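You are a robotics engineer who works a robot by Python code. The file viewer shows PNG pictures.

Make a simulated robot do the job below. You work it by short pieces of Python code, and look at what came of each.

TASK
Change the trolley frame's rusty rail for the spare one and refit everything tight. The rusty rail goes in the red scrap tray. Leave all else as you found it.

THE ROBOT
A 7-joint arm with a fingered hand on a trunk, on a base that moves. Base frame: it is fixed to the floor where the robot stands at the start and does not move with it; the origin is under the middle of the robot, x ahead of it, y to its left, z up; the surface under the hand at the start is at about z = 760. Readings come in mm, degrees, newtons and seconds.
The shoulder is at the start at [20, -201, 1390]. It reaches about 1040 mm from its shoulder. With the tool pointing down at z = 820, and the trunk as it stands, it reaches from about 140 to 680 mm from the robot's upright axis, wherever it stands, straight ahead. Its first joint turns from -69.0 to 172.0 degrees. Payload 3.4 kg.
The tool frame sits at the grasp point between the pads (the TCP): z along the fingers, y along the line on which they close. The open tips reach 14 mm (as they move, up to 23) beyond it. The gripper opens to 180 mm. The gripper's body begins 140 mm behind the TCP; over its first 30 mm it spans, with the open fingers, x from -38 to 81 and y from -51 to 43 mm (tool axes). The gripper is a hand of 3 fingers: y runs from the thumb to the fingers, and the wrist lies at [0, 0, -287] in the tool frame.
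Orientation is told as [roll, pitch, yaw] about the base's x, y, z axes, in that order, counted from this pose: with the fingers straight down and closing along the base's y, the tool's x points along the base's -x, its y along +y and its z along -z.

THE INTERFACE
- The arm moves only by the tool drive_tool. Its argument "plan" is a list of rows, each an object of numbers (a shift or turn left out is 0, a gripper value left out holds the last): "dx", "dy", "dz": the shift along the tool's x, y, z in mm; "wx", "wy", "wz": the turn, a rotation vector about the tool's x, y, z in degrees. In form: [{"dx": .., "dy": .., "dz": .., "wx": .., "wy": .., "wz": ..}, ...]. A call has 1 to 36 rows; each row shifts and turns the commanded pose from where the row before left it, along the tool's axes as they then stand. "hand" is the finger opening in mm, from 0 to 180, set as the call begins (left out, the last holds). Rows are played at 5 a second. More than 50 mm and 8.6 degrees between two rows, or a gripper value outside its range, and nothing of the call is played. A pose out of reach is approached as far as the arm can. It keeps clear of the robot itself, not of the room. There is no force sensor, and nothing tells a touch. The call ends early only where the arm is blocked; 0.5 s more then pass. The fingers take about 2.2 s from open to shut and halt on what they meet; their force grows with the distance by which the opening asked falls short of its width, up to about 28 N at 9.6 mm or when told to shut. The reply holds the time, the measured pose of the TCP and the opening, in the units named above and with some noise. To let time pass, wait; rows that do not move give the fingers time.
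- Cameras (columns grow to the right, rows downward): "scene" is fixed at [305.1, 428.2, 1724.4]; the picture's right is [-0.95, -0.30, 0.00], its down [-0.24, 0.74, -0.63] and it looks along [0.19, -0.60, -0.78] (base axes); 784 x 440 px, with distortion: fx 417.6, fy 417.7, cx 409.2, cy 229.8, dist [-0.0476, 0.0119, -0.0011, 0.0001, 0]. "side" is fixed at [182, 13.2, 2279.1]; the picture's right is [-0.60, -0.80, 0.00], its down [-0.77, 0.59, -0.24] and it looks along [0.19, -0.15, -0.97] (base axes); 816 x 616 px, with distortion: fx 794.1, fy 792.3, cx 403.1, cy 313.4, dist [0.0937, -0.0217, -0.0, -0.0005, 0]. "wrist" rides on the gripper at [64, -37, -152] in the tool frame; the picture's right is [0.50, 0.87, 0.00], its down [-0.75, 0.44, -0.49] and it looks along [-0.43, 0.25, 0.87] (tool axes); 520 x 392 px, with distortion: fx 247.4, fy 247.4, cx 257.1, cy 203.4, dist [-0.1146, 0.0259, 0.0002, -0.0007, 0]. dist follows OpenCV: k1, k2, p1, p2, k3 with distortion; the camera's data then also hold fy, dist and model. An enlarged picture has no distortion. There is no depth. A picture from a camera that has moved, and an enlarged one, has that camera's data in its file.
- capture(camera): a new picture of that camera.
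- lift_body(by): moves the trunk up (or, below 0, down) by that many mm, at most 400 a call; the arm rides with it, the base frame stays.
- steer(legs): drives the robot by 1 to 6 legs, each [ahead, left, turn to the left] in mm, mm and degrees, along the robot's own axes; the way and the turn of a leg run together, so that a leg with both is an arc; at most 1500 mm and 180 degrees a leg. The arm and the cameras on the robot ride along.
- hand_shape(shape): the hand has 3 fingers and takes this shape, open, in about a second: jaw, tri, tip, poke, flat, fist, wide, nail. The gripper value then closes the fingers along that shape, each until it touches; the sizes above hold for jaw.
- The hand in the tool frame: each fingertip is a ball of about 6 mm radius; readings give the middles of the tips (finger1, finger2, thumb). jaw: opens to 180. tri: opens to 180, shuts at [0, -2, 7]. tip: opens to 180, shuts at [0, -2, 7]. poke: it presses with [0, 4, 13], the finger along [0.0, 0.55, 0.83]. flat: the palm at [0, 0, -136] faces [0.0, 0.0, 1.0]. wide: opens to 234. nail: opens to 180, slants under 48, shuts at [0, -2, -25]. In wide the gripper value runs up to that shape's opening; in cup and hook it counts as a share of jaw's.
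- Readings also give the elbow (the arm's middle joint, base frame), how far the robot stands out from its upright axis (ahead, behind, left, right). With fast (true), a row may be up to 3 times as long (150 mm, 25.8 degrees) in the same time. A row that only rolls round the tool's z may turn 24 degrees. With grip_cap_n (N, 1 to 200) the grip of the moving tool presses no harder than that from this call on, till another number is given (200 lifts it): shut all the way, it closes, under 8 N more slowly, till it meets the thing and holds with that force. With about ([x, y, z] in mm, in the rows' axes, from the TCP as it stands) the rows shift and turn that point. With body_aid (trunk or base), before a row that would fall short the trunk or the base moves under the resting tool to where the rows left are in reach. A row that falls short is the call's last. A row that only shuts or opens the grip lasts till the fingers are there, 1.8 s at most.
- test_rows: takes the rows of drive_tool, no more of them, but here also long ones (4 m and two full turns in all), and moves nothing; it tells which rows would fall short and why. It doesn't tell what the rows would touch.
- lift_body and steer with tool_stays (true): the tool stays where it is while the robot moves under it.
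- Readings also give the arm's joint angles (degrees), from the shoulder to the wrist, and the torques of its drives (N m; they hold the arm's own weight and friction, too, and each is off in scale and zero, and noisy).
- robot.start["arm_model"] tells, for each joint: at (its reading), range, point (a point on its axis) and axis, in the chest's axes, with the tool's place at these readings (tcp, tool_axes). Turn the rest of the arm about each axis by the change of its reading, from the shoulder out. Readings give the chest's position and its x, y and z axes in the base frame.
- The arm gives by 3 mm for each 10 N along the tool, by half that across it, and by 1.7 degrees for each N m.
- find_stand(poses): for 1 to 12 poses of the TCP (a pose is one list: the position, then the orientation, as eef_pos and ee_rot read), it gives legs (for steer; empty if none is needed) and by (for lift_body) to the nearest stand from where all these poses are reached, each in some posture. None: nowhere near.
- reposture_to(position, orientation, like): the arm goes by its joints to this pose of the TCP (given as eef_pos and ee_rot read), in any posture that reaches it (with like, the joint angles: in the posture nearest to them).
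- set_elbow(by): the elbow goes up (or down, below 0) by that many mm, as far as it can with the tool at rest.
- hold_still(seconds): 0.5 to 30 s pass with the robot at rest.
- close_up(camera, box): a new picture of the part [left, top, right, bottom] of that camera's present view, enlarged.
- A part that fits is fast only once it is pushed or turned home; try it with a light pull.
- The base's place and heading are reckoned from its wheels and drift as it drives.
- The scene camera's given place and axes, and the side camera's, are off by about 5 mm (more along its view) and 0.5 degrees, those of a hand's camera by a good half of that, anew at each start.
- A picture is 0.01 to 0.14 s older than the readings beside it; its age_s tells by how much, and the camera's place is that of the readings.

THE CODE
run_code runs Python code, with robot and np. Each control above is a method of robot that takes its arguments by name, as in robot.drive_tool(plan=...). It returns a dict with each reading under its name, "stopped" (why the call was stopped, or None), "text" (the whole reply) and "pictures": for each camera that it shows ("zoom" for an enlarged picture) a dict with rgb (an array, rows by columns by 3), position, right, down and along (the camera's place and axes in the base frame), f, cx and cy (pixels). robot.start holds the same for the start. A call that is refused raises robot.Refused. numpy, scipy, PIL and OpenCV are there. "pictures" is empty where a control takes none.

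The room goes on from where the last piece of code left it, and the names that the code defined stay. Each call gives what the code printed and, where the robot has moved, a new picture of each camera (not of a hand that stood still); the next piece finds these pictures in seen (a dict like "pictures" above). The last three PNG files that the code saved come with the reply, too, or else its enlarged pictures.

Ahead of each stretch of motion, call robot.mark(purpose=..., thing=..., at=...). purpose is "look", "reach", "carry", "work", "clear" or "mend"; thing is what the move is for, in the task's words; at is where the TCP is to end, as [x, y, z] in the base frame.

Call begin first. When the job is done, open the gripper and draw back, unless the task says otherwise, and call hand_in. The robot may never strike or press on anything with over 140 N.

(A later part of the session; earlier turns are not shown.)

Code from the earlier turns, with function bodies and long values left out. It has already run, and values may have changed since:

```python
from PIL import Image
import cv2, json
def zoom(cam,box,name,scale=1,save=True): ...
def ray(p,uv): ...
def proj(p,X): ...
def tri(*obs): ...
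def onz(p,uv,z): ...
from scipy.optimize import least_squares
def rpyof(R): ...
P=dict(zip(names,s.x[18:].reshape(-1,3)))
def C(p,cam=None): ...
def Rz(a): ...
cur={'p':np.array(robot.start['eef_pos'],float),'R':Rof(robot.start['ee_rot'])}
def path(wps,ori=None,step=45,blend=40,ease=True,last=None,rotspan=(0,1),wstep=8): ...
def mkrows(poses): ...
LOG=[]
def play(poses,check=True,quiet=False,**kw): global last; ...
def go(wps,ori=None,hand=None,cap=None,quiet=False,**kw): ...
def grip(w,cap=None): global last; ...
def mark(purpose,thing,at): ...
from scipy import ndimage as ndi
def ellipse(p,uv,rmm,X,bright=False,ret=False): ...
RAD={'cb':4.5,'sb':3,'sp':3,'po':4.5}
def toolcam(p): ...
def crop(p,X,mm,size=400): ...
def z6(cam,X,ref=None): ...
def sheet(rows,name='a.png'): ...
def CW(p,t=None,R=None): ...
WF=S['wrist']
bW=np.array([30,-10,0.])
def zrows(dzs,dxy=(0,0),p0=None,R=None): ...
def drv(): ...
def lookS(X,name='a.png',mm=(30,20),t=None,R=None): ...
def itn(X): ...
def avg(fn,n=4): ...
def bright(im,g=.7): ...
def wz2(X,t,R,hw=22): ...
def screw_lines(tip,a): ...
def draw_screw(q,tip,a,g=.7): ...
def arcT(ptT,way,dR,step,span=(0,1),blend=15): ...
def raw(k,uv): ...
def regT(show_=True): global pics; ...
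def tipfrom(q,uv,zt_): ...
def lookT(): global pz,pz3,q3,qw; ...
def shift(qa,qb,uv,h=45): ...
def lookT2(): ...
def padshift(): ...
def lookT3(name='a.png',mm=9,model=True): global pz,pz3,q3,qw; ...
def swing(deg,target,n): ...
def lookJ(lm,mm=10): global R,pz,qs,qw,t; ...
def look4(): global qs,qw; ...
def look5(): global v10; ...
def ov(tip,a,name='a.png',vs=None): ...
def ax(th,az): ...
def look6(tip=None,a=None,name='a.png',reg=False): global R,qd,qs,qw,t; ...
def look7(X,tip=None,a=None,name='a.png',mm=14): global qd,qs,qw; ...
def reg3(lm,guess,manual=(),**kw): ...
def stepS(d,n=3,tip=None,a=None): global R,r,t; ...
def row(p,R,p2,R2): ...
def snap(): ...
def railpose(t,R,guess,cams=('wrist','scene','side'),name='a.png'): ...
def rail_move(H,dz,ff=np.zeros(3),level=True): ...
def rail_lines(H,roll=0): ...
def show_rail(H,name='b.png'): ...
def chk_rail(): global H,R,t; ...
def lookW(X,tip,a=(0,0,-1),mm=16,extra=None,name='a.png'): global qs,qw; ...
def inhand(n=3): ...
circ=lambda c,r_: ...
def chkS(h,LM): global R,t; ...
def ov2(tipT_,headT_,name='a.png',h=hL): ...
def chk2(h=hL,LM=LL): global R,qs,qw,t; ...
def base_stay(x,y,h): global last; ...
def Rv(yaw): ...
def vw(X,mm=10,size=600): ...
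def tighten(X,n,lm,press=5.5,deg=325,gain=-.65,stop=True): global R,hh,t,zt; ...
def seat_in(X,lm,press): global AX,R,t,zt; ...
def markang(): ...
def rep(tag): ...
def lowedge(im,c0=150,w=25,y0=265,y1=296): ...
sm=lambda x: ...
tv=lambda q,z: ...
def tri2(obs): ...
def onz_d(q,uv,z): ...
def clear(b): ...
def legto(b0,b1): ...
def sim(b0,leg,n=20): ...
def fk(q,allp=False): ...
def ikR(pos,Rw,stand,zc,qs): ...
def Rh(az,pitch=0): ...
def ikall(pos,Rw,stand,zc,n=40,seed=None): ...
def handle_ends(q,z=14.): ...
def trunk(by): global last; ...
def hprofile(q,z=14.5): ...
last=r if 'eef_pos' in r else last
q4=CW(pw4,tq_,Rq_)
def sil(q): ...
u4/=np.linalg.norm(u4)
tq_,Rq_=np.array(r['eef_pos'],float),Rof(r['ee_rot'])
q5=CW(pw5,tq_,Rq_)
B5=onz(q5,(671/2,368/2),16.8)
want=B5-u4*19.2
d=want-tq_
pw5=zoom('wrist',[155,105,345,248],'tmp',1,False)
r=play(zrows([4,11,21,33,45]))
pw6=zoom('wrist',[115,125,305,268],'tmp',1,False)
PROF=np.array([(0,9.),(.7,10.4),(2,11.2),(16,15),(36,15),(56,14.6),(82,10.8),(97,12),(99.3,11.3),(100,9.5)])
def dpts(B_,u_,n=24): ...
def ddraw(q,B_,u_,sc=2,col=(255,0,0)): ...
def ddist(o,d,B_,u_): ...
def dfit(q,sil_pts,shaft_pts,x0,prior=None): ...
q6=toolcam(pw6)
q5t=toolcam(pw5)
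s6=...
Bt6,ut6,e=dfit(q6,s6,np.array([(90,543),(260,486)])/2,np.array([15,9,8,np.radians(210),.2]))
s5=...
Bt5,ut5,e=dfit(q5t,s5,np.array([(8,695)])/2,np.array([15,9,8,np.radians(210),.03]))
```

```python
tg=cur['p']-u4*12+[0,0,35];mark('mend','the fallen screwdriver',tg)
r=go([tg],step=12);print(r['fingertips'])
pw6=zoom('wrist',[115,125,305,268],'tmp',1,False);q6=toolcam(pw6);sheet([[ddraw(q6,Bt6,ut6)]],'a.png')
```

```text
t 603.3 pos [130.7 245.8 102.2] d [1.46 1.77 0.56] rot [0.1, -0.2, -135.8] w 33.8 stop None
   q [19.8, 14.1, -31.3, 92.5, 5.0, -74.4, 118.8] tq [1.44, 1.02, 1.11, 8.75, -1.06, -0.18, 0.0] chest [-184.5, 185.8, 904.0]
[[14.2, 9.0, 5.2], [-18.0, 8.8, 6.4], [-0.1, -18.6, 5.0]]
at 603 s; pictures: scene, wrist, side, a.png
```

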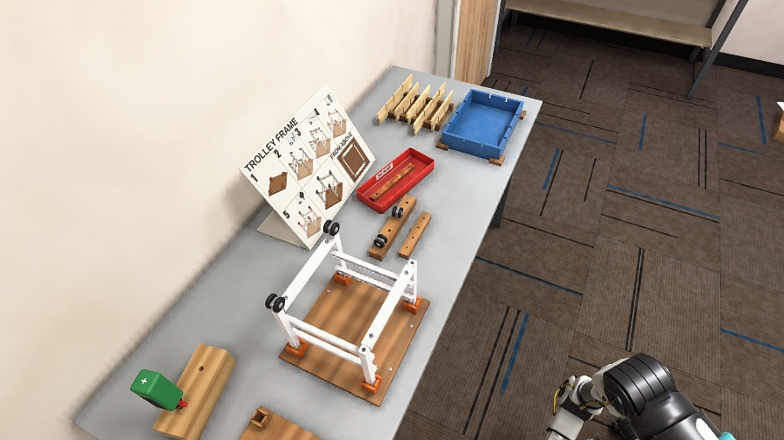

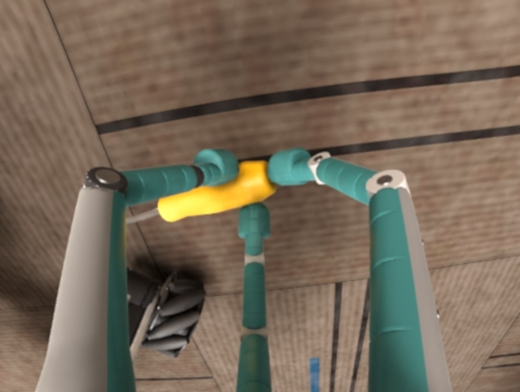

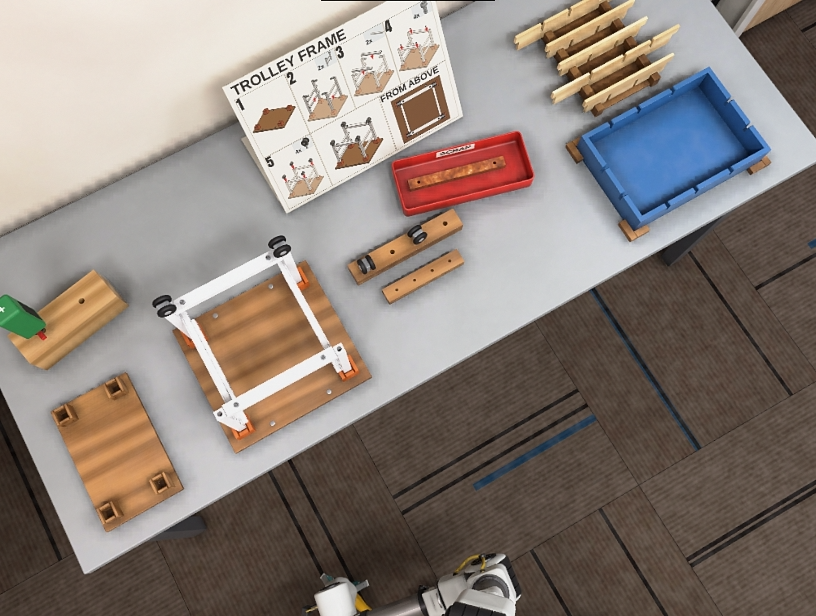

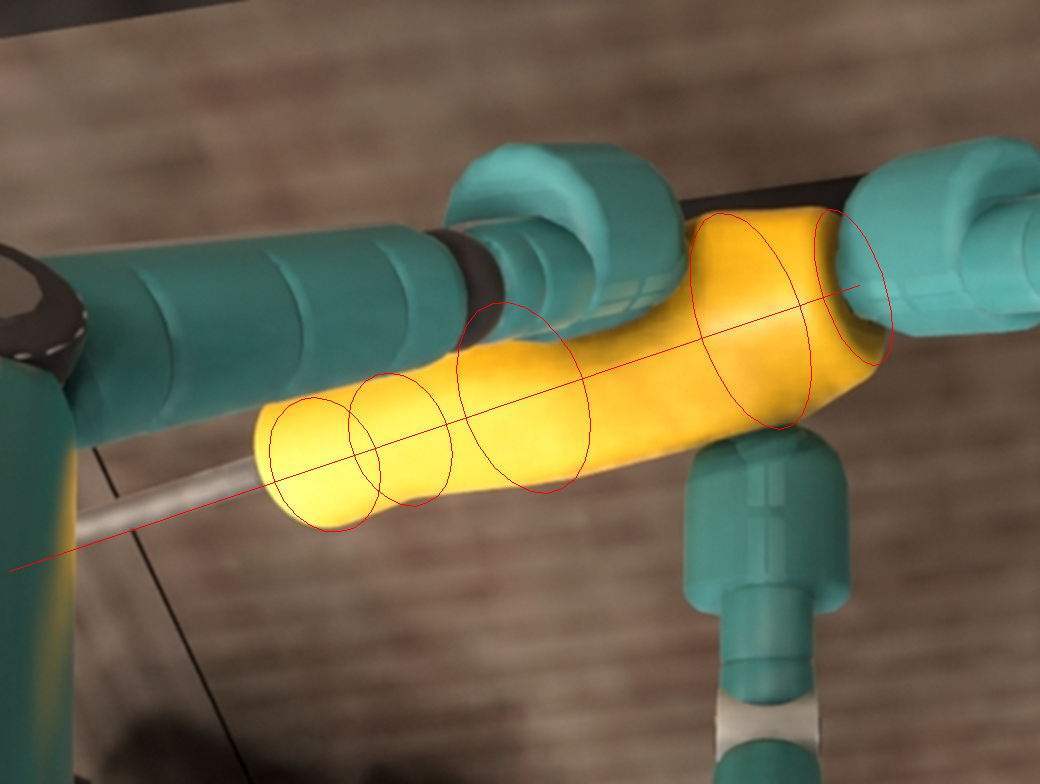

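```python
Xg=np.array([848,300,900.])
ga=crop(C(zoom('scene',[110,320,260,440],'tmp',1,False),'scene'),Xg,150,900);gb=crop(C(zoom('side',[0,240,160,390],'tmp',1,False),'side'),Xg,150,900)
def grid(q):
    im=q['rgb'].copy()
    for k in range(0,900,100):
        cv2.line(im,(k,0),(k,12),(255,0,0),1);cv2.line(im,(0,k),(12,k),(255,0,0),1)
    return im
sheet([[grid(ga),grid(gb)]])
```

```text
at 603 s; pictures: a.png
```

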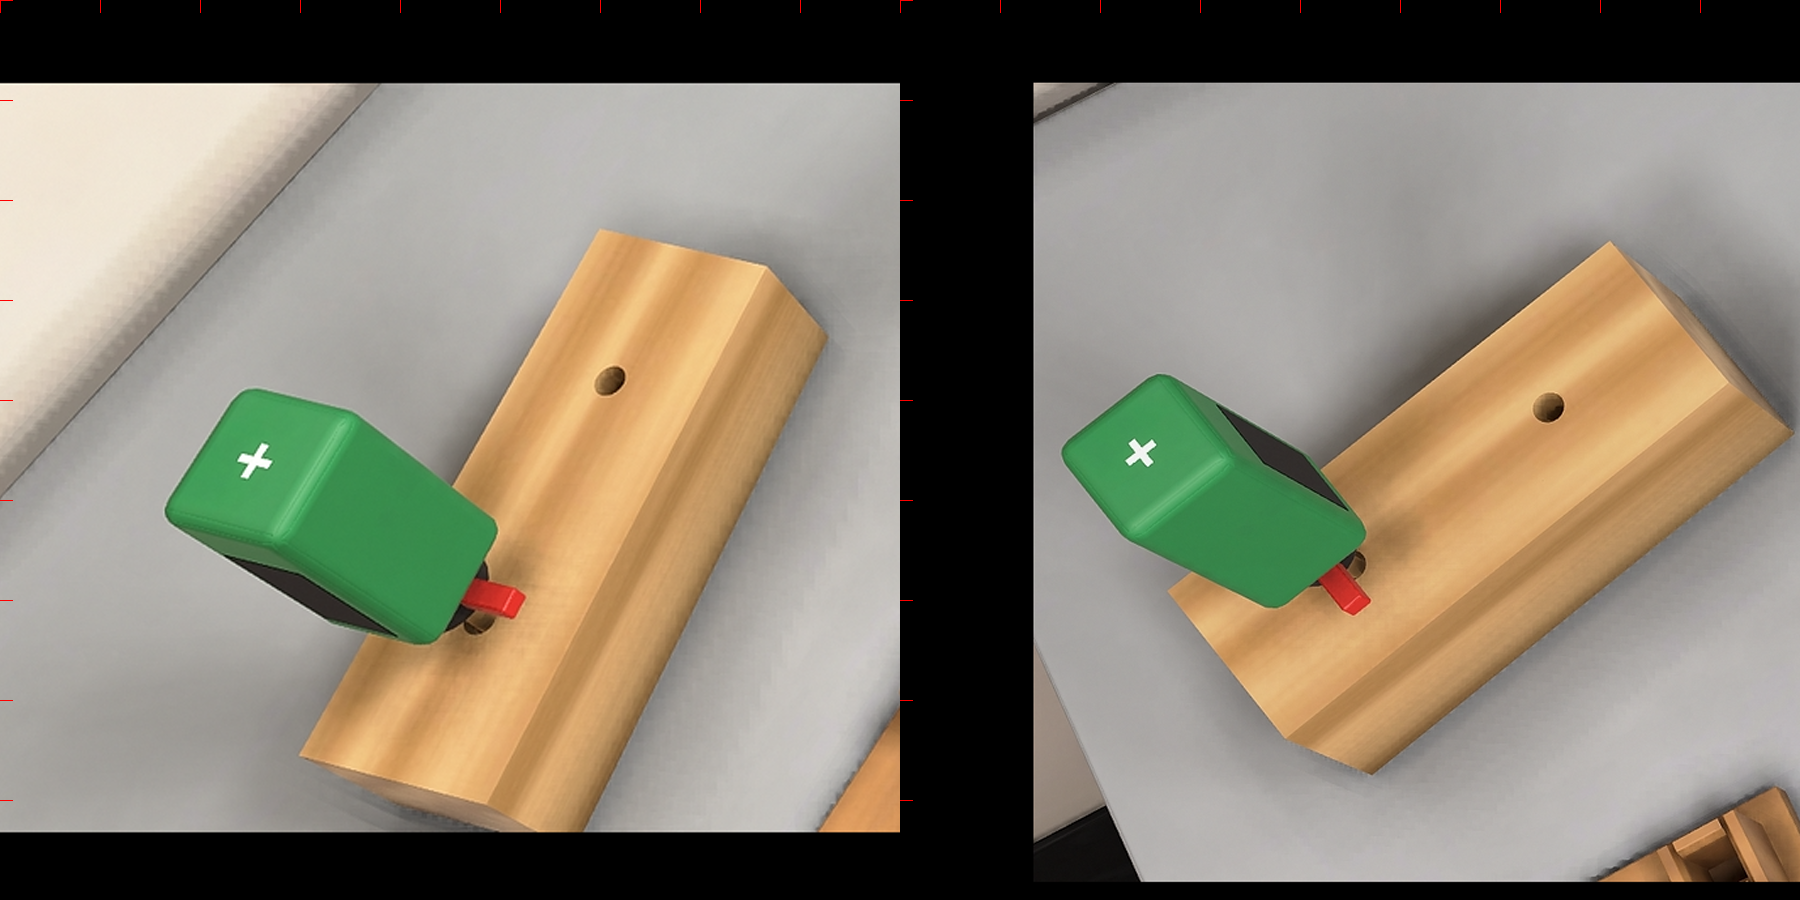

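```python
wf=robot.capture(camera='wrist')['pictures']['wrist'];wf=dict(wf);wf['cam']='wrist';qt=toolcam(wf)
for uv in[(236,165),(198,172),(125,182),(104,180),(84,182),(75,260),(62,390)]:
    o,d=ray(qt,uv);print(uv,(o-d*o[0]/d[0]).round(0))
print(onz(ga,(355,412),988),onz(ga,(245,388),988),onz(gb,(1235-900,457),988),onz(gb,(1162-900,373),988))
s6=np.array([(700,219),(760,210),(820,207),(884,345),(872,372),(835,397),(680,454),(620,467),(540,485),(420,499),(370,518),(330,529),(290,515),(258,470),(256,435),(275,402),(330,390)])/2
Bt6,ut6,e=dfit(q6,s6,np.array([(88,527),(245,470)])/2,np.array([15,9,8,np.radians(210),.2]));print(Bt6,ut6,np.degrees(np.arcsin(ut6[2])),e.round(1))
def Rins(az,u_=None):
    """hand orientation that has the held driver straight down and the tool pointing toward azimuth az"""
    u_=ut6 if u_ is None else u_;f=np.array([0,0,1.])-u_*u_[2];f/=np.linalg.norm(f);T=np.c_[u_,f,np.cross(u_,f)]
    F=np.array([np.cos(np.radians(az)),np.sin(np.radians(az)),0]);D=np.array([0,0,-1.]);return np.c_[D,F,np.cross(D,F)]@T.T
for st,az in((bW,-10),(bW,-25),(bW,10),((-20,-60,0),-10)):
    Rw=Rins(az);tip=P['cb4']-[0,0,19];pos=tip-Rw@(Bt6+ut6*190);print(st,az,pos)
    for m,q,pp in ikall(pos,Rw,st,1389.6,30,[30,30,-50,100,60,30,20])[:3]: print('  ',round(m),q.round(0),'elbow',pp[3].round(0),'wrist',pp[5].round(0))
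```

```text
(236, 165) [ -0. -16.  19.]
(198, 172) [  0. -38. -21.]
(125, 182) [  0. -62. -62.]
(104, 180) [  0. -69. -67.]
(84, 182) [  0. -73. -73.]
(75, 260) [   0.  -56. -106.]
(62, 390) [   0.  -41. -134.]
[825.05 312.85 988.  ] [861.93 316.53 988.  ] [824.99 311.41 988.  ] [862.41 315.72 988.  ]
[11.13  6.78  2.19] [-0.79 -0.55  0.27] 15.460112236755785 [-0.2 -0.8 -1.   0.8 -0.5 -1.2 -0.1  0.8  1.3 -0.6 -2.1 -1.7 -0.4 -0.4  0.4  1.9  7.1 -1.3  6.8]
[ 30. -10.   0.] -10 [ 572.83 -394.15  949.08]
   33 [-21.  10.   4. 110. -20. -17.  88.] elbow [ -54. -279. 1027.] wrist [ 300. -346. 1026.]
   33 [-21.  10.   4. 110. -20. -17.  88.] elbow [ -54. -279. 1027.] wrist [ 300. -346. 1026.]
   29 [-20.   6.   7. 112. -10. -19.  74.] elbow [ -50. -254. 1022.] wrist [ 300. -346. 1026.]
[ 30. -10.   0.] -25 [ 573.08 -392.7   949.08]
   19 [-13.  42. -15. 121. 145.  58. -47.] elbow [  16. -460. 1103.] wrist [ 322. -276. 1026.]
   19 [-11.  46. -19. 121. 145.  60. -43.] elbow [  30. -476. 1116.] wrist [ 322. -276. 1026.]
   19 [ -7.  50. -25. 121. 145.  64. -39.] elbow [  46. -492. 1132.] wrist [ 322. -276. 1026.]
[ 30. -10.   0.] 10 [ 573.1  -396.09  949.08]
   40 [-26.  37.  -2. 104.  -7.  -0.  96.] elbow [ -53. -440. 1102.] wrist [ 301. -444. 1026.]
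   29 [-25.  63.  -7. 114. 135.  15. -23.] elbow [   5. -547. 1216.] wrist [ 300. -444. 1026.]
   29 [-14.  72. -27. 115. 123.  27.  -5.] elbow [  47. -570. 1261.] wrist [ 300. -444. 1026.]
(-20, -60, 0) -10 [ 572.83 -394.15  949.08]
   31 [-14.   8.  -2. 104. -32. -21.  97.] elbow [ -58. -312. 1014.] wrist [ 300. -346. 1026.]
   26 [-13.   3.   2. 106. -23. -21.  83.] elbow [ -54. -281. 1010.] wrist [ 300. -346. 1026.]
   24 [-13.   1.   3. 107. -18. -21.  76.] elbow [ -51. -266. 1009.] wrist [ 300. -346. 1026.]
at 603 s; pictures: none, as the robot has not moved
```

```python
mark('mend','the fallen screwdriver',cur['p']+[0,0,485])
r=trunk(400);assert not r['stopped'];print(r['fingertips'])
r=trunk(1389.6-r['chest position'][2]);print(r['fingertips'],r['trunk travel left (down, up)'],r['elbow'],r['chest axes'])
pw6=zoom('wrist',[115,125,305,268],'tmp',1,False);q6=toolcam(pw6);sheet([[ddraw(q6,Bt6,ut6)]],'a.png')
```

```text
t 609.1 pos [131.2 245.6 502.4] d [1.46 1.77 0.56] rot [0.3, 0.0, -135.7] w 32.2 stop None
   q [8.4, -5.8, -8.6, 63.4, -5.2, -71.9, 97.3] tq [7.96, -4.73, -0.55, 8.69, -1.14, -0.19, -0.04] chest [-302.5, 81.2, 1304.7]
[[14.7, 8.3, 5.1], [-18.0, 8.8, 6.4], [0.1, -19.4, 5.8]]
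t 610.8 pos [131.8 246.1 588.1] d [1.46 1.77 0.56] rot [0.2, 0.0, -135.7] w 33.2 stop None
   q [10.3, -14.8, 7.8, 60.3, -17.3, -69.4, 87.3] tq [8.68, -6.75, -2.28, 8.28, -1.09, -0.02, -0.06] chest [-306.0, 80.5, 1388.8]
[[15.4, 8.2, 5.5], [-18.0, 8.8, 6.4], [0.4, -19.4, 4.7]] [-495.0, 47.0] [-150.5, 73.7, 1026.7] [[0.7588, 0.6513, -0.0033], [-0.6513, 0.7588, 0.002], [0.0038, 0.0006, 1.0]]
at 611 s; pictures: scene, wrist, side, a.png
```

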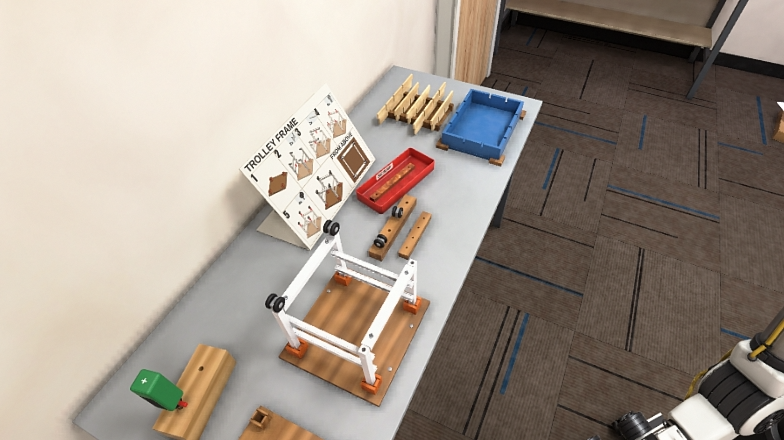

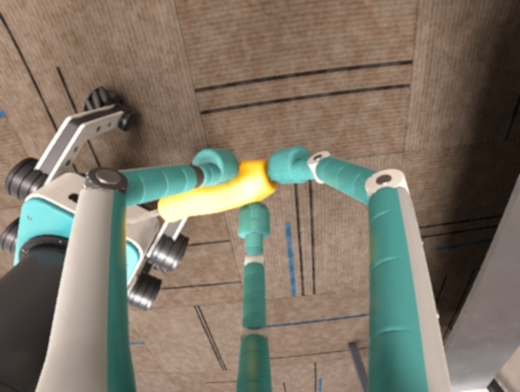

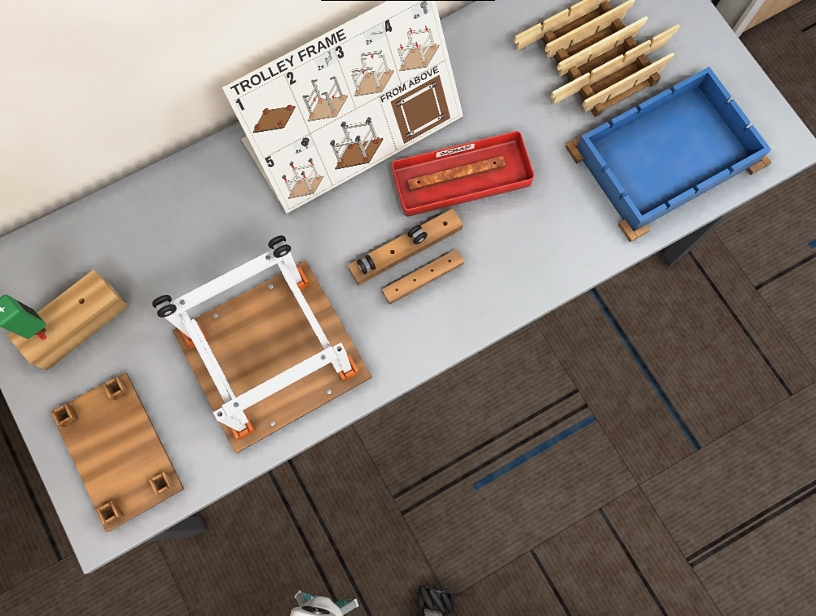

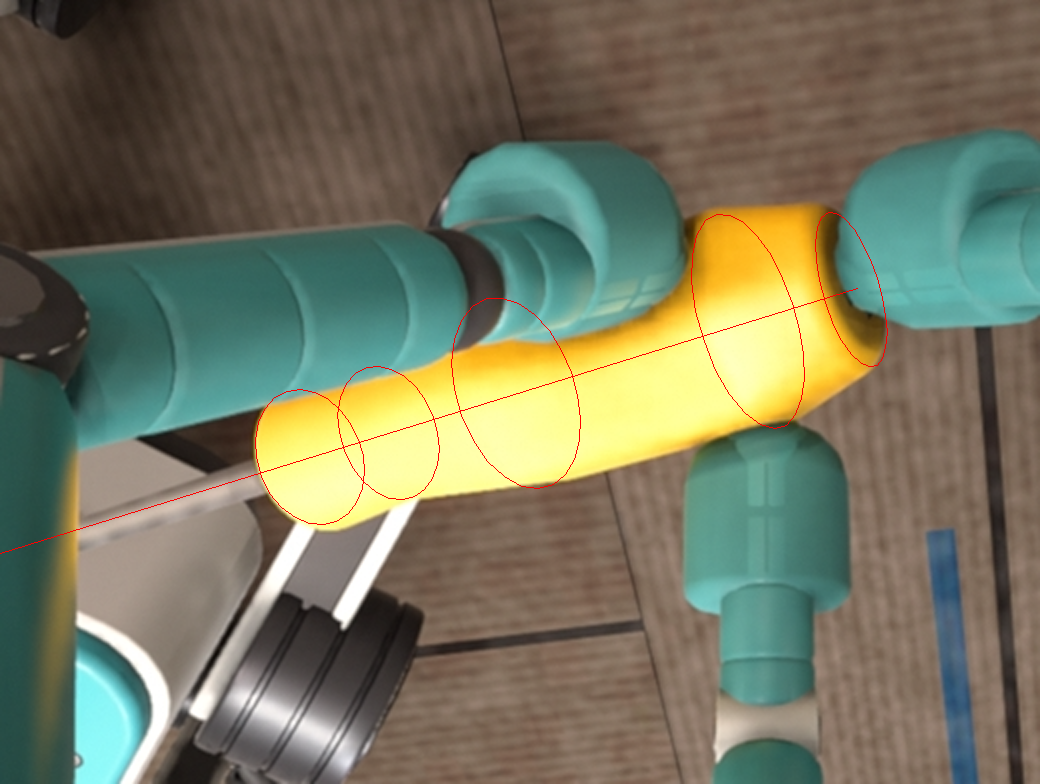

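```python
b=np.array(last['robot x, y, heading']);cur['p']=np.array(last['eef_pos'],float)-[1.5,2,0]
Rw=Rins(-8);posW=P['cb4']+[0,0,110]-Rw@(Bt6+ut6*190);pre=Rz(b[2])@(posW-[30,-10,0])+[b[0],b[1],0];Rpre=Rz(b[2])@Rw;print(posW,pre,rpyof(Rpre))
ps=path([[200,200,800],pre],Rpre,blend=120,step=40,wstep=6,rotspan=(.05,1));print(len(ps),robot.test_rows(plan=mkrows(ps))['text'])
print([(p_+R_@(Bt6+ut6*190)).round() for p_,R_ in ps[::3]])
mark('mend','the fallen screwdriver',pre)
r=play(ps);print(r['elbow'],r['fingertips'])
pw6=zoom('wrist',[115,125,305,268],'tmp',1,False);q6=toolcam(pw6);sheet([[ddraw(q6,Bt6,ut6)]],'a.png')
```

```text
[ 572.83 -394.35 1078.08] [ 353.08  139.64 1078.08] [ 64.09  52.4  -78.45]
16 every row is in reach
fingertips at the last pose, as now bent (base frame): [[361.0, 150.0, 1093.0], [365.0, 130.0, 1067.0], [346.0, 157.0, 1066.0]]
[array([-33., 214., 550.]), array([ 20., 188., 614.]), array([ 97., 167., 681.]), array([193., 153., 756.]), array([297., 146., 843.]), array([357., 143., 900.])]
t 614.6 pos [ 354.7  142.4 1076.3] d [ 1.62  2.76 -1.78] rot [64.0, 52.0, -78.2] w 33.1 stop None
   q [-17.4, 11.5, 7.9, 131.6, 0.2, -41.3, 68.4] tq [1.43, 7.44, 2.67, 9.55, -1.25, 1.21, -0.01] chest [-304.5, 77.1, 1388.4]
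[-174.0, -172.9, 1020.5] [[15.4, 8.2, 5.5], [-18.0, 8.8, 6.4], [0.4, -19.4, 4.7]]
at 615 s; pictures: scene, wrist, side, a.png
```

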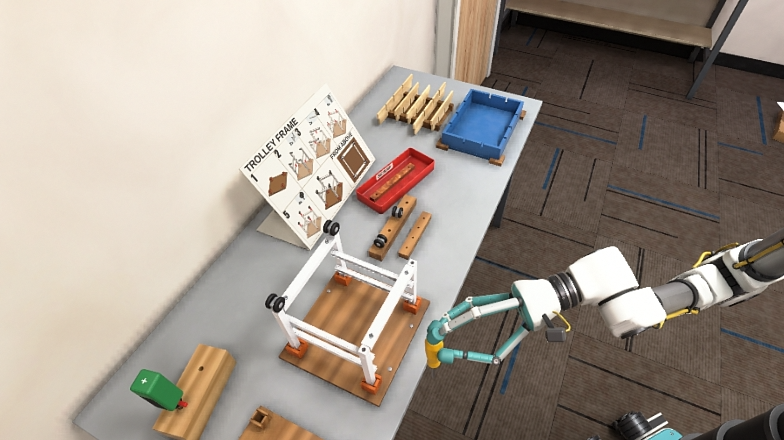

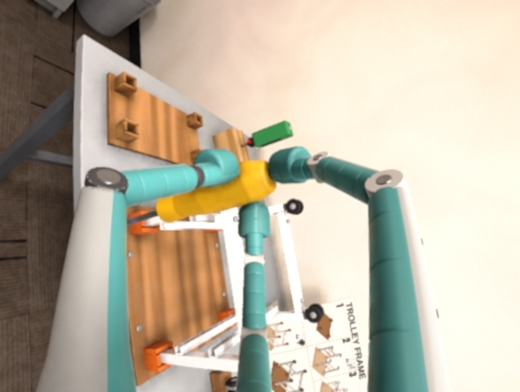

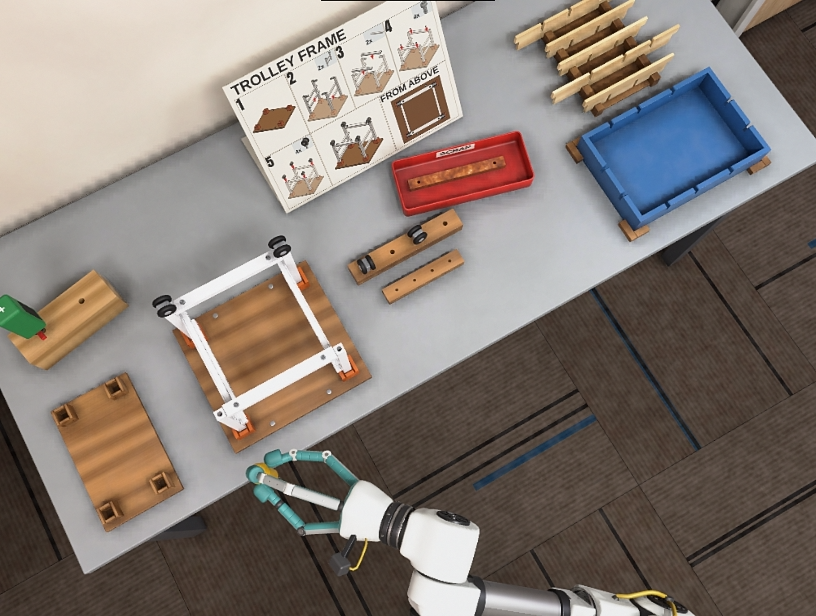

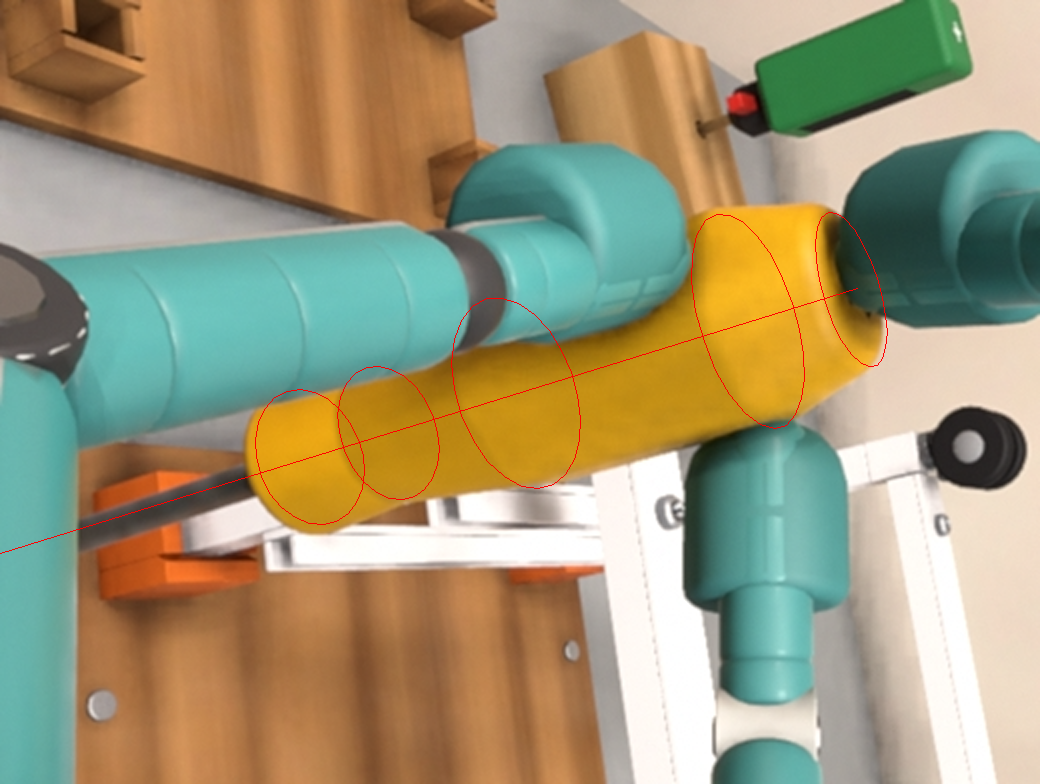

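```python
b=np.array(last['robot x, y, heading']);way=[np.array([-285,50,10.]),np.array([30,-10,0.])];legs=[];pr=Rz(-b[2])@(np.array(last['eef_pos'])-[b[0],b[1],0]);bb=b
for m in way: legs.append([round(float(v),1) for v in legto(bb,m)]);print([(np.r_[x[:2],0]+Rz(x[2])@pr).round()[:2].tolist() for x in sim(bb,legto(bb,m),6)]);bb=m
mark('mend','the fallen screwdriver',posW)
r0=last;last=r=robot.steer(legs=legs);LOG.append({k:v for k,v in r.items() if k!='pictures'});print(r['text'])
cur['p']=cur['p']+(np.array(r['eef_pos'])-r0['eef_pos'])*[1,1,0];cur['R']=Rz(r['robot x, y, heading'][2]-b[2])@cur['R']
tp=cur['p']+cur['R']@(Bt6+ut6*190);print(tp)
va=crop(C(z6('scene',tp+[0,0,70])),tp+[0,0,70],90,800);vb=crop(C(z6('side',tp+[0,0,70])),tp+[0,0,70],90,800);sheet([[va['rgb'],vb['rgb']]])
```

```text
[[363.0, 79.0], [365.0, 16.0], [362.0, -48.0], [353.0, -110.0], [339.0, -172.0], [319.0, -233.0]]
[[364.0, -256.0], [408.0, -281.0], [451.0, -307.0], [493.0, -335.0], [535.0, -363.0], [576.0, -393.0]]
time: 618.7
eef_pos: [578.7, -381.6, 1078.2]
ee_rot: [64.1, 52.1, -118.3]
gripper_width: 27.7
shape: jaw
fingertips: [[18.7, 10.0, 6.7], [-18.6, 10.2, 7.6], [0.7, -21.1, 8.0]]
joint angles: [-17.3, 11.5, 7.8, 131.6, 0.1, -41.4, 68.4]
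joint torques: [0.74, 7.62, 2.74, 8.89, -0.92, 0.97, 0.03]
elbow: [-27.1, -286.9, 1020.9]
trunk travel left (down, up): [-495.0, 47.0]
robot x, y, heading: [31.3, -5.6, 0.6]
stands out: [566.0, 286.0, 270.0, 441.0]
chest position: [32.2, -7.6, 1387.9]
chest axes: [[0.9999, 0.01, -0.002], [-0.01, 0.9999, 0.0037], [0.0021, -0.0037, 1.0]]
[ 582.71 -384.33  900.03]
at 619 s; pictures: scene, wrist, side, a.png
```

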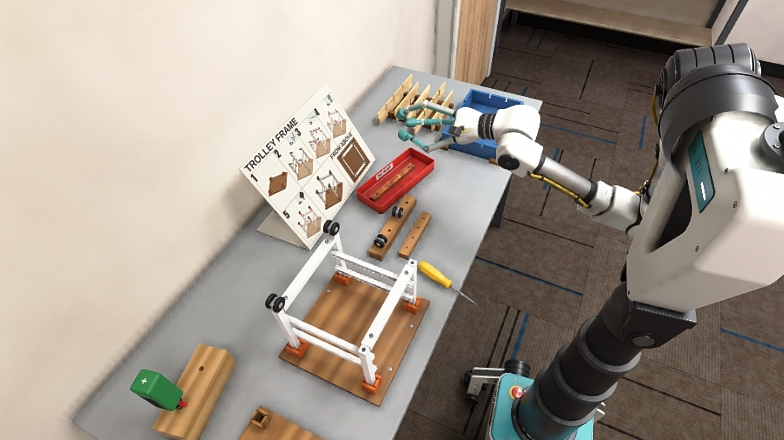

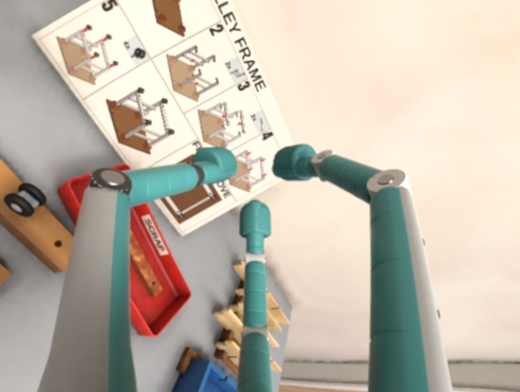

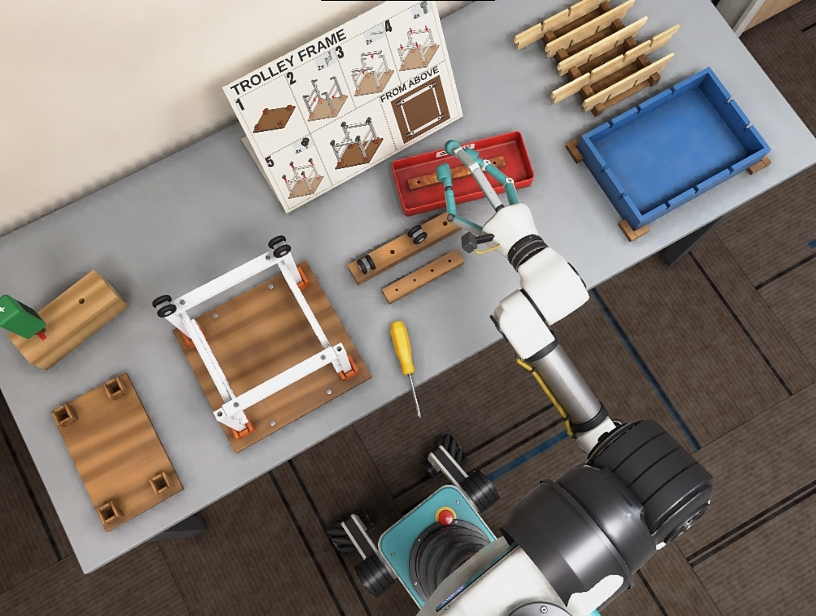

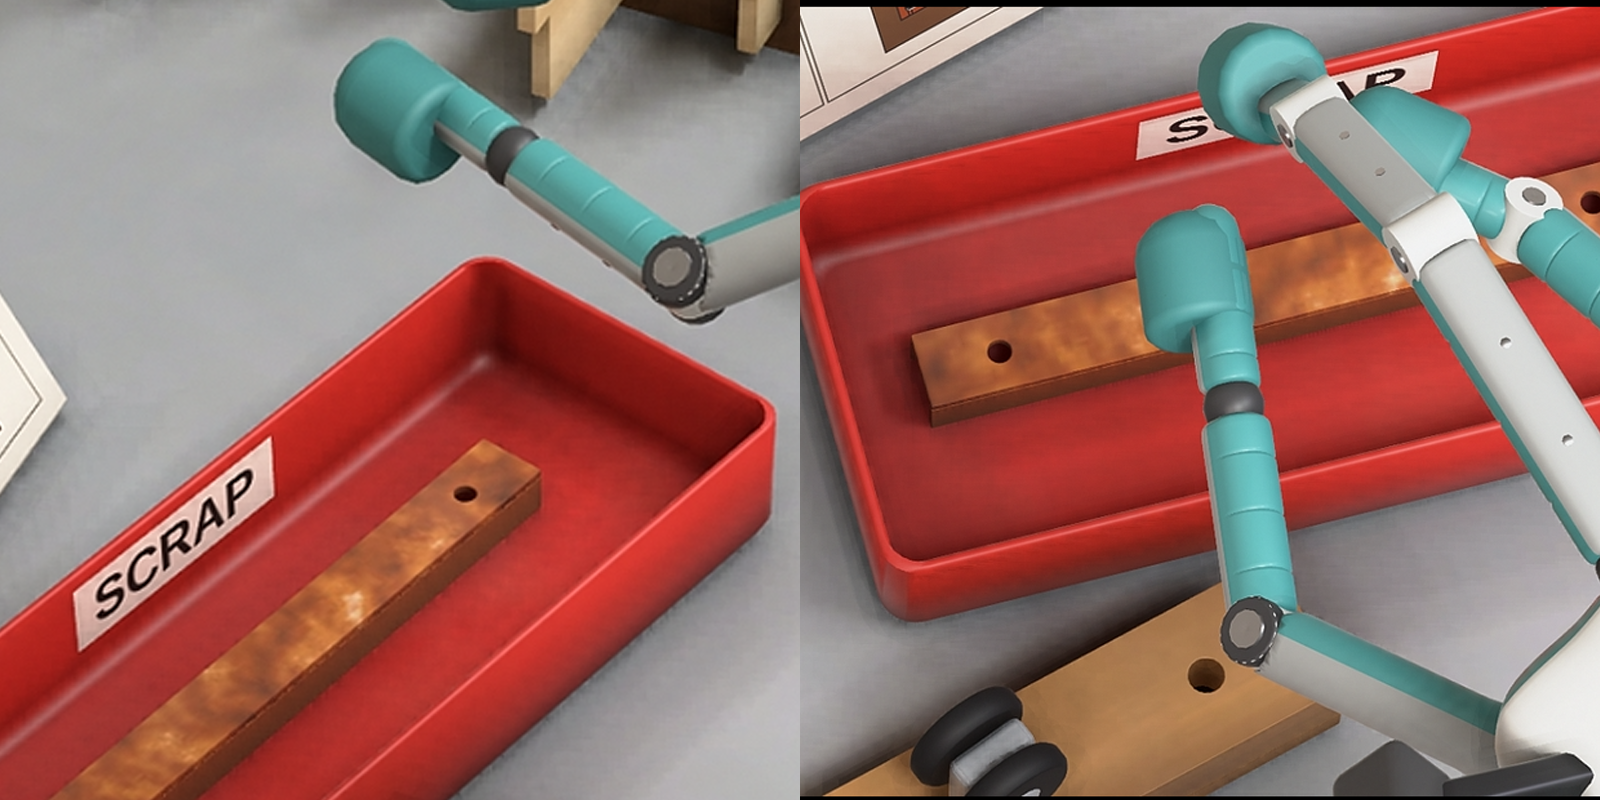

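```python
sa=C(avg(lambda:zoom('scene',[385,250,515,323],'tmp',1,False),3),'scene');sb=C(avg(lambda:zoom('side',[335,312,480,422],'tmp',1,False),3),'side')
Image.fromarray(sa['rgb']).save('a.png');Image.fromarray(sb['rgb']).save('b.png')
for k in('postR','postL','cb2','cb4','sb1','sb4','bolt1'):
    q=C(z6('side',P[k]))
    try:
        uv,e=ellipse(q,proj(q,P[k]),RAD[k[:2]],P[k],bright=k[:2]=='bo',ret=True)[:2];print(k,(onz(q,uv,P[k][2])-P[k]).round(2),round(e,2))
    except Exception as ex: print(k,ex)
```

```text
postR [0.12 0.06 0.  ] 0.12
postL [-0.04 -0.08  0.  ] 0.16
cb2 [ 0.04 -0.01  0.  ] 0.09
cb4 [0.01 0.07 0.  ] 0.12
sb1 [ 0.02  0.06 -0.  ] 0.11
sb4 [-0.04  0.    0.  ] 0.12
bolt1 [-0.13 -0.18  0.  ] 0.15
at 619 s; pictures: a.png, b.png
```

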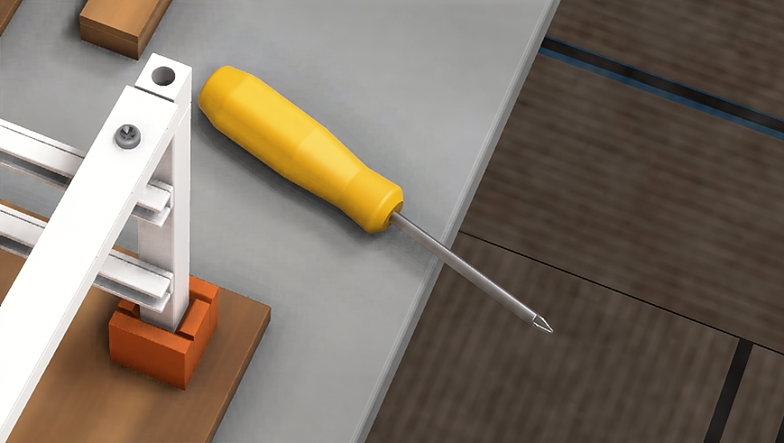

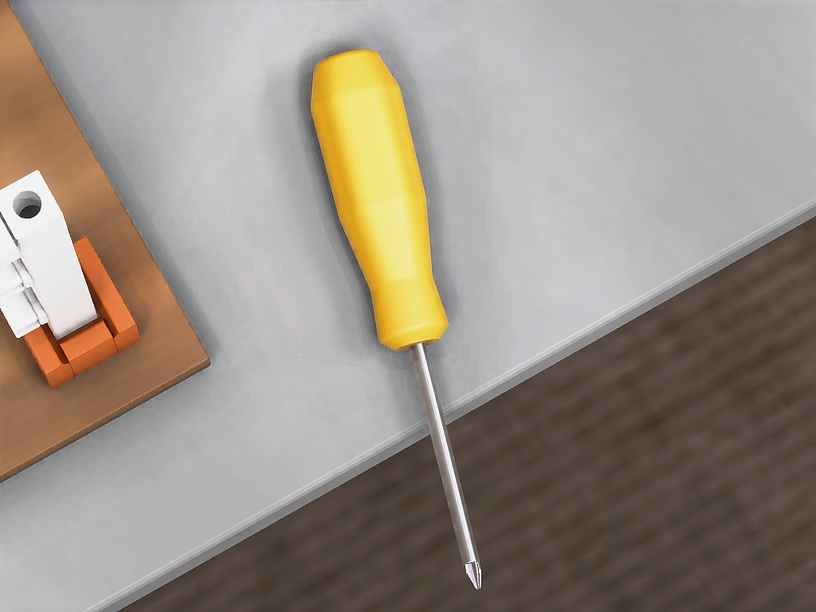

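```python
TIPt,e1=tri((sa,(552.5,331.5)),(sb,(478,589)));NK,e2=tri((sa,(394,216)),(sb,(416.5,345)));print(TIPt,e1,NK,e2,np.linalg.norm(TIPt-NK))
def silpts(q,n=70):
    im=q['rgb'].astype(np.float32);m=(im[...,0]-im[...,2]>75)&(im[...,1]>.7*im[...,0]);l,k=ndi.label(ndi.binary_opening(m,iterations=2));m=ndi.binary_fill_holes(l==np.argmax(np.bincount(l.ravel())[1:])+1)
    c=max(cv2.findContours(m.astype(np.uint8),cv2.RETR_EXTERNAL,cv2.CHAIN_APPROX_NONE)[0],key=len)[:,0].astype(float);return c[np.linspace(0,len(c)-1,n).astype(int)]
def dfit2(obs,x0,pts=()):
    def un(x): u_=np.array([np.cos(x[3])*np.cos(x[4]),np.sin(x[3])*np.cos(x[4]),np.sin(x[4])]);return x[:3],u_
    def f(x):
        B_,u_=un(x);r_=[]
        for q,sp in obs:
            rings=[proj(q,g) for g in dpts(B_,u_,36)];hs=[cv2.convexHull(np.r_[rings[k],rings[k+1]].astype(np.float32)*20) for k in range(len(rings)-1)];mm=np.linalg.norm(B_-q['position'])/q['f']
            r_+=[mm*max(cv2.pointPolygonTest(h_,(float(p_[0]*20),float(p_[1]*20)),True) for h_ in hs)/20 for p_ in sp]
        for q,uv,s in pts: r_+=list(4*(proj(q,B_+u_*s)-uv)*np.linalg.norm(B_-q['position'])/q['f'])
        return np.array(r_)
    s=least_squares(f,x0,x_scale=[1,1,1,.01,.01],loss='soft_l1',jac=lambda x:np.array([(f(x+h_)-f(x-h_))/(2*h_.sum()) for h_ in np.diag([.2,.2,.2,.002,.002])]).T);return un(s.x)+(s.fun,)
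ut=(TIPt-NK)/np.linalg.norm(TIPt-NK);B0=TIPt-ut*190
BT,uT,e=dfit2([(sa,silpts(sa)),(sb,silpts(sb))],np.r_[B0,np.arctan2(ut[1],ut[0]),np.arcsin(ut[2])],[(sa,(552.5,331.5),190),(sb,(478,589),190)])
print(BT,uT,np.degrees(np.arctan2(uT[1],uT[0])),np.degrees(np.arcsin(uT[2])),np.abs(e).mean(),'axis height at 35',(BT+uT*35)[2]-762.6)
for uv in[(311,108),(402,92),(340,222),(427,203)]: X=onz(sb,uv,777.5);print(round((X-BT)@uT,1),round(np.cross(uT,X-BT)[2],1))
sheet([[ddraw(sa,BT,uT,1)]],'a.png');sheet([[ddraw(sb,BT,uT,1)]],'b.png')
```

```text
[ 303.28 -121.74  768.89] [0.02, 0.02] [ 381.91 -155.5   773.09] [0.35, 0.35] 85.6778183085044
[ 477.14 -196.47  778.85] [-0.92  0.39 -0.05] 156.72240255609083 -2.708981337105161 0.8184001798194048 axis height at 35 14.592628066781003
14.3 -15.7
16.4 16.4
56.0 -15.5
56.7 15.2
at 619 s; pictures: a.png, b.png
```

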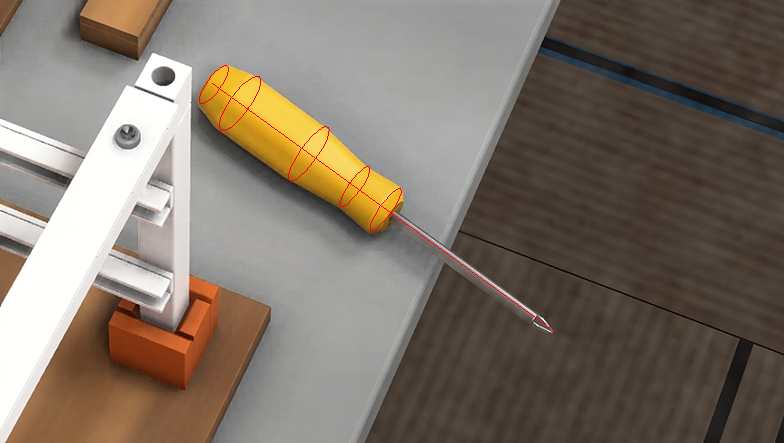

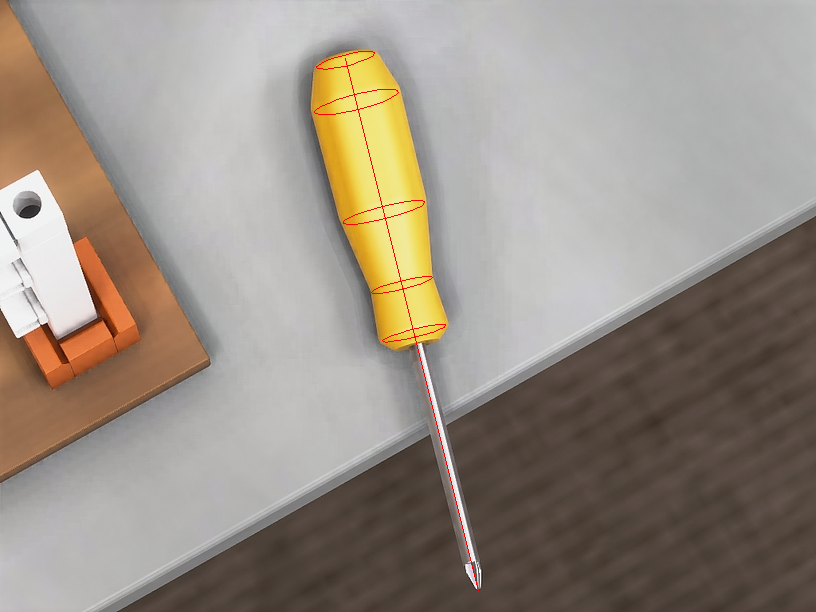

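```python
hT=uT*[1,1,0];hT/=np.linalg.norm(hT)
def Rsl(e,roll=0):
    z=hT*np.cos(np.radians(e))-np.array([0,0,np.sin(np.radians(e))]);y=-(hT*np.sin(np.radians(e))+np.array([0,0,np.cos(np.radians(e))]));return np.c_[np.cross(y,z),y,z]@Rz(roll)
print([(k,P[k].round(0)) for k in('sb1','sb2','sb3','sb4')])
for e in(35,40,45):
    Rw=Rsl(e);c=BT+uT*45;c[2]=762.6+17;pos=c-Rw[:,2]*6.5
    pts=dict(f1=[23,13.5,6.5],k1=[65,37,-67],k2=[-65,37,-67],body=[0,43,-140],body2=[0,45,-190],wrist=[0,0,-287],cam=[64,-37,-152])
    print(e,pos,{k:(pos+Rw@v).round().tolist() for k,v in pts.items()})
    for st in((31,-6,.6),(120,-60,0)):
        for m,q,pp in ikall(pos,Rw,st,1389.6,25,[50,20,-70,60,60,-80,0])[:2]: print('  ',st,round(m),q.round(0),'elbow',pp[3].round(0))
```

```text
[('sb1', array([ 529., -236.,  782.])), ('sb2', array([ 523., -276.,  782.])), ('sb3', array([ 518., -316.,  782.])), ('sb4', array([ 513., -355.,  782.]))]
35 [ 440.74 -180.81  783.33] {'f1': [452.0, -161.0, 769.0], 'k1': [536.0, -151.0, 791.0], 'k2': [485.0, -271.0, 791.0], 'body': [569.0, -236.0, 828.0], 'body2': [607.0, -253.0, 855.0], 'wrist': [657.0, -274.0, 948.0], 'cam': [561.0, -163.0, 901.0]}
   (31, -6, 0.6) 14 [  56.   15.  -93.   28.  117. -101.   33.] elbow [ 371. -266. 1180.]
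   (31, -6, 0.6) 12 [  55.   15.  -85.   29.  110. -103.   34.] elbow [ 366. -269. 1174.]
   (120, -60, 0) 30 [ 55.  30. -97.  70. 118. -85.  54.] elbow [ 425. -424. 1191.]
   (120, -60, 0) 29 [ 54.  30. -95.  70. 117. -86.  54.] elbow [ 423. -425. 1188.]
40 [ 440.43 -180.67  783.78] {'f1': [453.0, -161.0, 769.0], 'k1': [535.0, -151.0, 799.0], 'k2': [484.0, -270.0, 799.0], 'body': [564.0, -234.0, 841.0], 'body2': [601.0, -250.0, 871.0], 'wrist': [642.0, -268.0, 968.0], 'cam': [551.0, -159.0, 910.0]}
   (31, -6, 0.6) 25 [  61.   24. -102.   49.  122.  -90.   41.] elbow [ 371. -327. 1209.]
   (31, -6, 0.6) 21 [ 57.  25. -91.  50. 113. -94.  43.] elbow [ 358. -333. 1193.]
   (120, -60, 0) 39 [  62.   32. -108.   78.  121.  -75.   56.] elbow [ 440. -436. 1225.]
   (120, -60, 0) 35 [ 57.  34. -98.  78. 115. -80.  58.] elbow [ 421. -444. 1203.]
45 [ 440.07 -180.52  784.2 ] {'f1': [454.0, -161.0, 770.0], 'k1': [533.0, -150.0, 805.0], 'k2': [482.0, -269.0, 805.0], 'body': [559.0, -232.0, 853.0], 'body2': [593.0, -246.0, 887.0], 'wrist': [626.0, -261.0, 987.0], 'cam': [540.0, -154.0, 918.0]}
   (31, -6, 0.6) 31 [  61.   30. -100.   61.  116.  -84.   48.] elbow [ 360. -363. 1220.]
   (31, -6, 0.6) 29 [ 59.  30. -96.  62. 113. -86.  49.] elbow [ 355. -365. 1212.]
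   (120, -60, 0) 36 [ 53.  37. -92.  86. 105. -79.  65.] elbow [ 401. -464. 1195.]
   (120, -60, 0) 35 [ 52.  37. -91.  86. 104. -80.  65.] elbow [ 398. -464. 1192.]
at 619 s; pictures: none, as the robot has not moved
```

```python
pw=zoom('wrist',[0,150,130,300],'tmp',1,False);q=CW(pw);print(proj(q,P['cb4']));uv,e=ellipse(q,proj(CW(WF),P['cb4'])*0+proj(q,onz(CW(WF),(58,243),790)),RAD['cb'],P['cb4'],ret=True)[:2];print(uv,e,onz(q,uv,790)-P['cb4'])
dx=onz(q,uv,790)-P['cb4'];cur['p']=cur['p']-dx
Rs=Rsl(40);cS=BT+uT*45;cS[2]=762.6+19.3;posS=cS-Rs[:,2]*6.5;hov=posS+[0,0,70]
ps=path([[525,-275,1010],hov+[10,-5,75],hov],Rs,blend=[80,35],step=30,wstep=7.5,rotspan=(0,.8));print(len(ps),robot.test_rows(plan=mkrows(ps+[(posS+[0,0,35],Rs),(posS,Rs)]))['text'])
for p_,R_ in ps[::2]: print(p_.round(),'wrist',(p_+R_@[0,0,-287]).round(),'cam',(p_+R_@[80,-46,-160]).round(),'k1',(p_+R_@[70,40,-67]).round())
```

```text
[247.89 254.57]
[225.   239.89] 0.08931254227337515 [-0.2  12.76 -0.03]
23 every row is in reach
fingertips at the last pose, as now bent (base frame): [[449.0, -152.0, 772.0], [434.0, -185.0, 772.0], [423.0, -160.0, 795.0]]
[ 575. -391. 1075.] wrist [ 304. -363. 1164.] cam [ 445. -294. 1162.] k1 [ 537. -381. 1172.]
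[ 564. -366. 1061.] wrist [ 315. -368. 1204.] cam [ 446. -284. 1177.] k1 [ 546. -361. 1164.]
[ 552. -338. 1045.] wrist [ 344. -371. 1240.] cam [ 455. -273. 1188.] k1 [ 558. -337. 1150.]
[ 539. -310. 1029.] wrist [ 387. -372. 1264.] cam [ 471. -260. 1193.] k1 [ 569. -311. 1130.]
[ 525. -284. 1012.] wrist [ 438. -367. 1272.] cam [ 491. -245. 1189.] k1 [ 576. -283. 1103.]
[ 509. -259.  994.] wrist [ 494. -357. 1263.] cam [ 512. -228. 1176.] k1 [ 580. -254. 1071.]
[ 492. -236.  975.] wrist [ 549. -340. 1236.] cam [ 533. -208. 1153.] k1 [ 577. -224. 1035.]
[ 474. -214.  956.] wrist [ 600. -316. 1192.] cam [ 551. -185. 1121.] k1 [ 569. -193.  995.]
[ 457. -194.  933.] wrist [ 644. -285. 1131.] cam [ 566. -159. 1078.] k1 [ 555. -163.  952.]
[ 447. -184.  902.] wrist [ 649. -271. 1087.] cam [ 564. -147. 1040.] k1 [ 545. -150.  915.]
[ 442. -182.  871.] wrist [ 644. -269. 1055.] cam [ 559. -145. 1009.] k1 [ 541. -148.  883.]
[ 440. -181.  856.] wrist [ 642. -268. 1041.] cam [ 557. -144.  994.] k1 [ 539. -147.  869.]
at 619 s; pictures: scene, wrist, side, 3020_zoom.png
```

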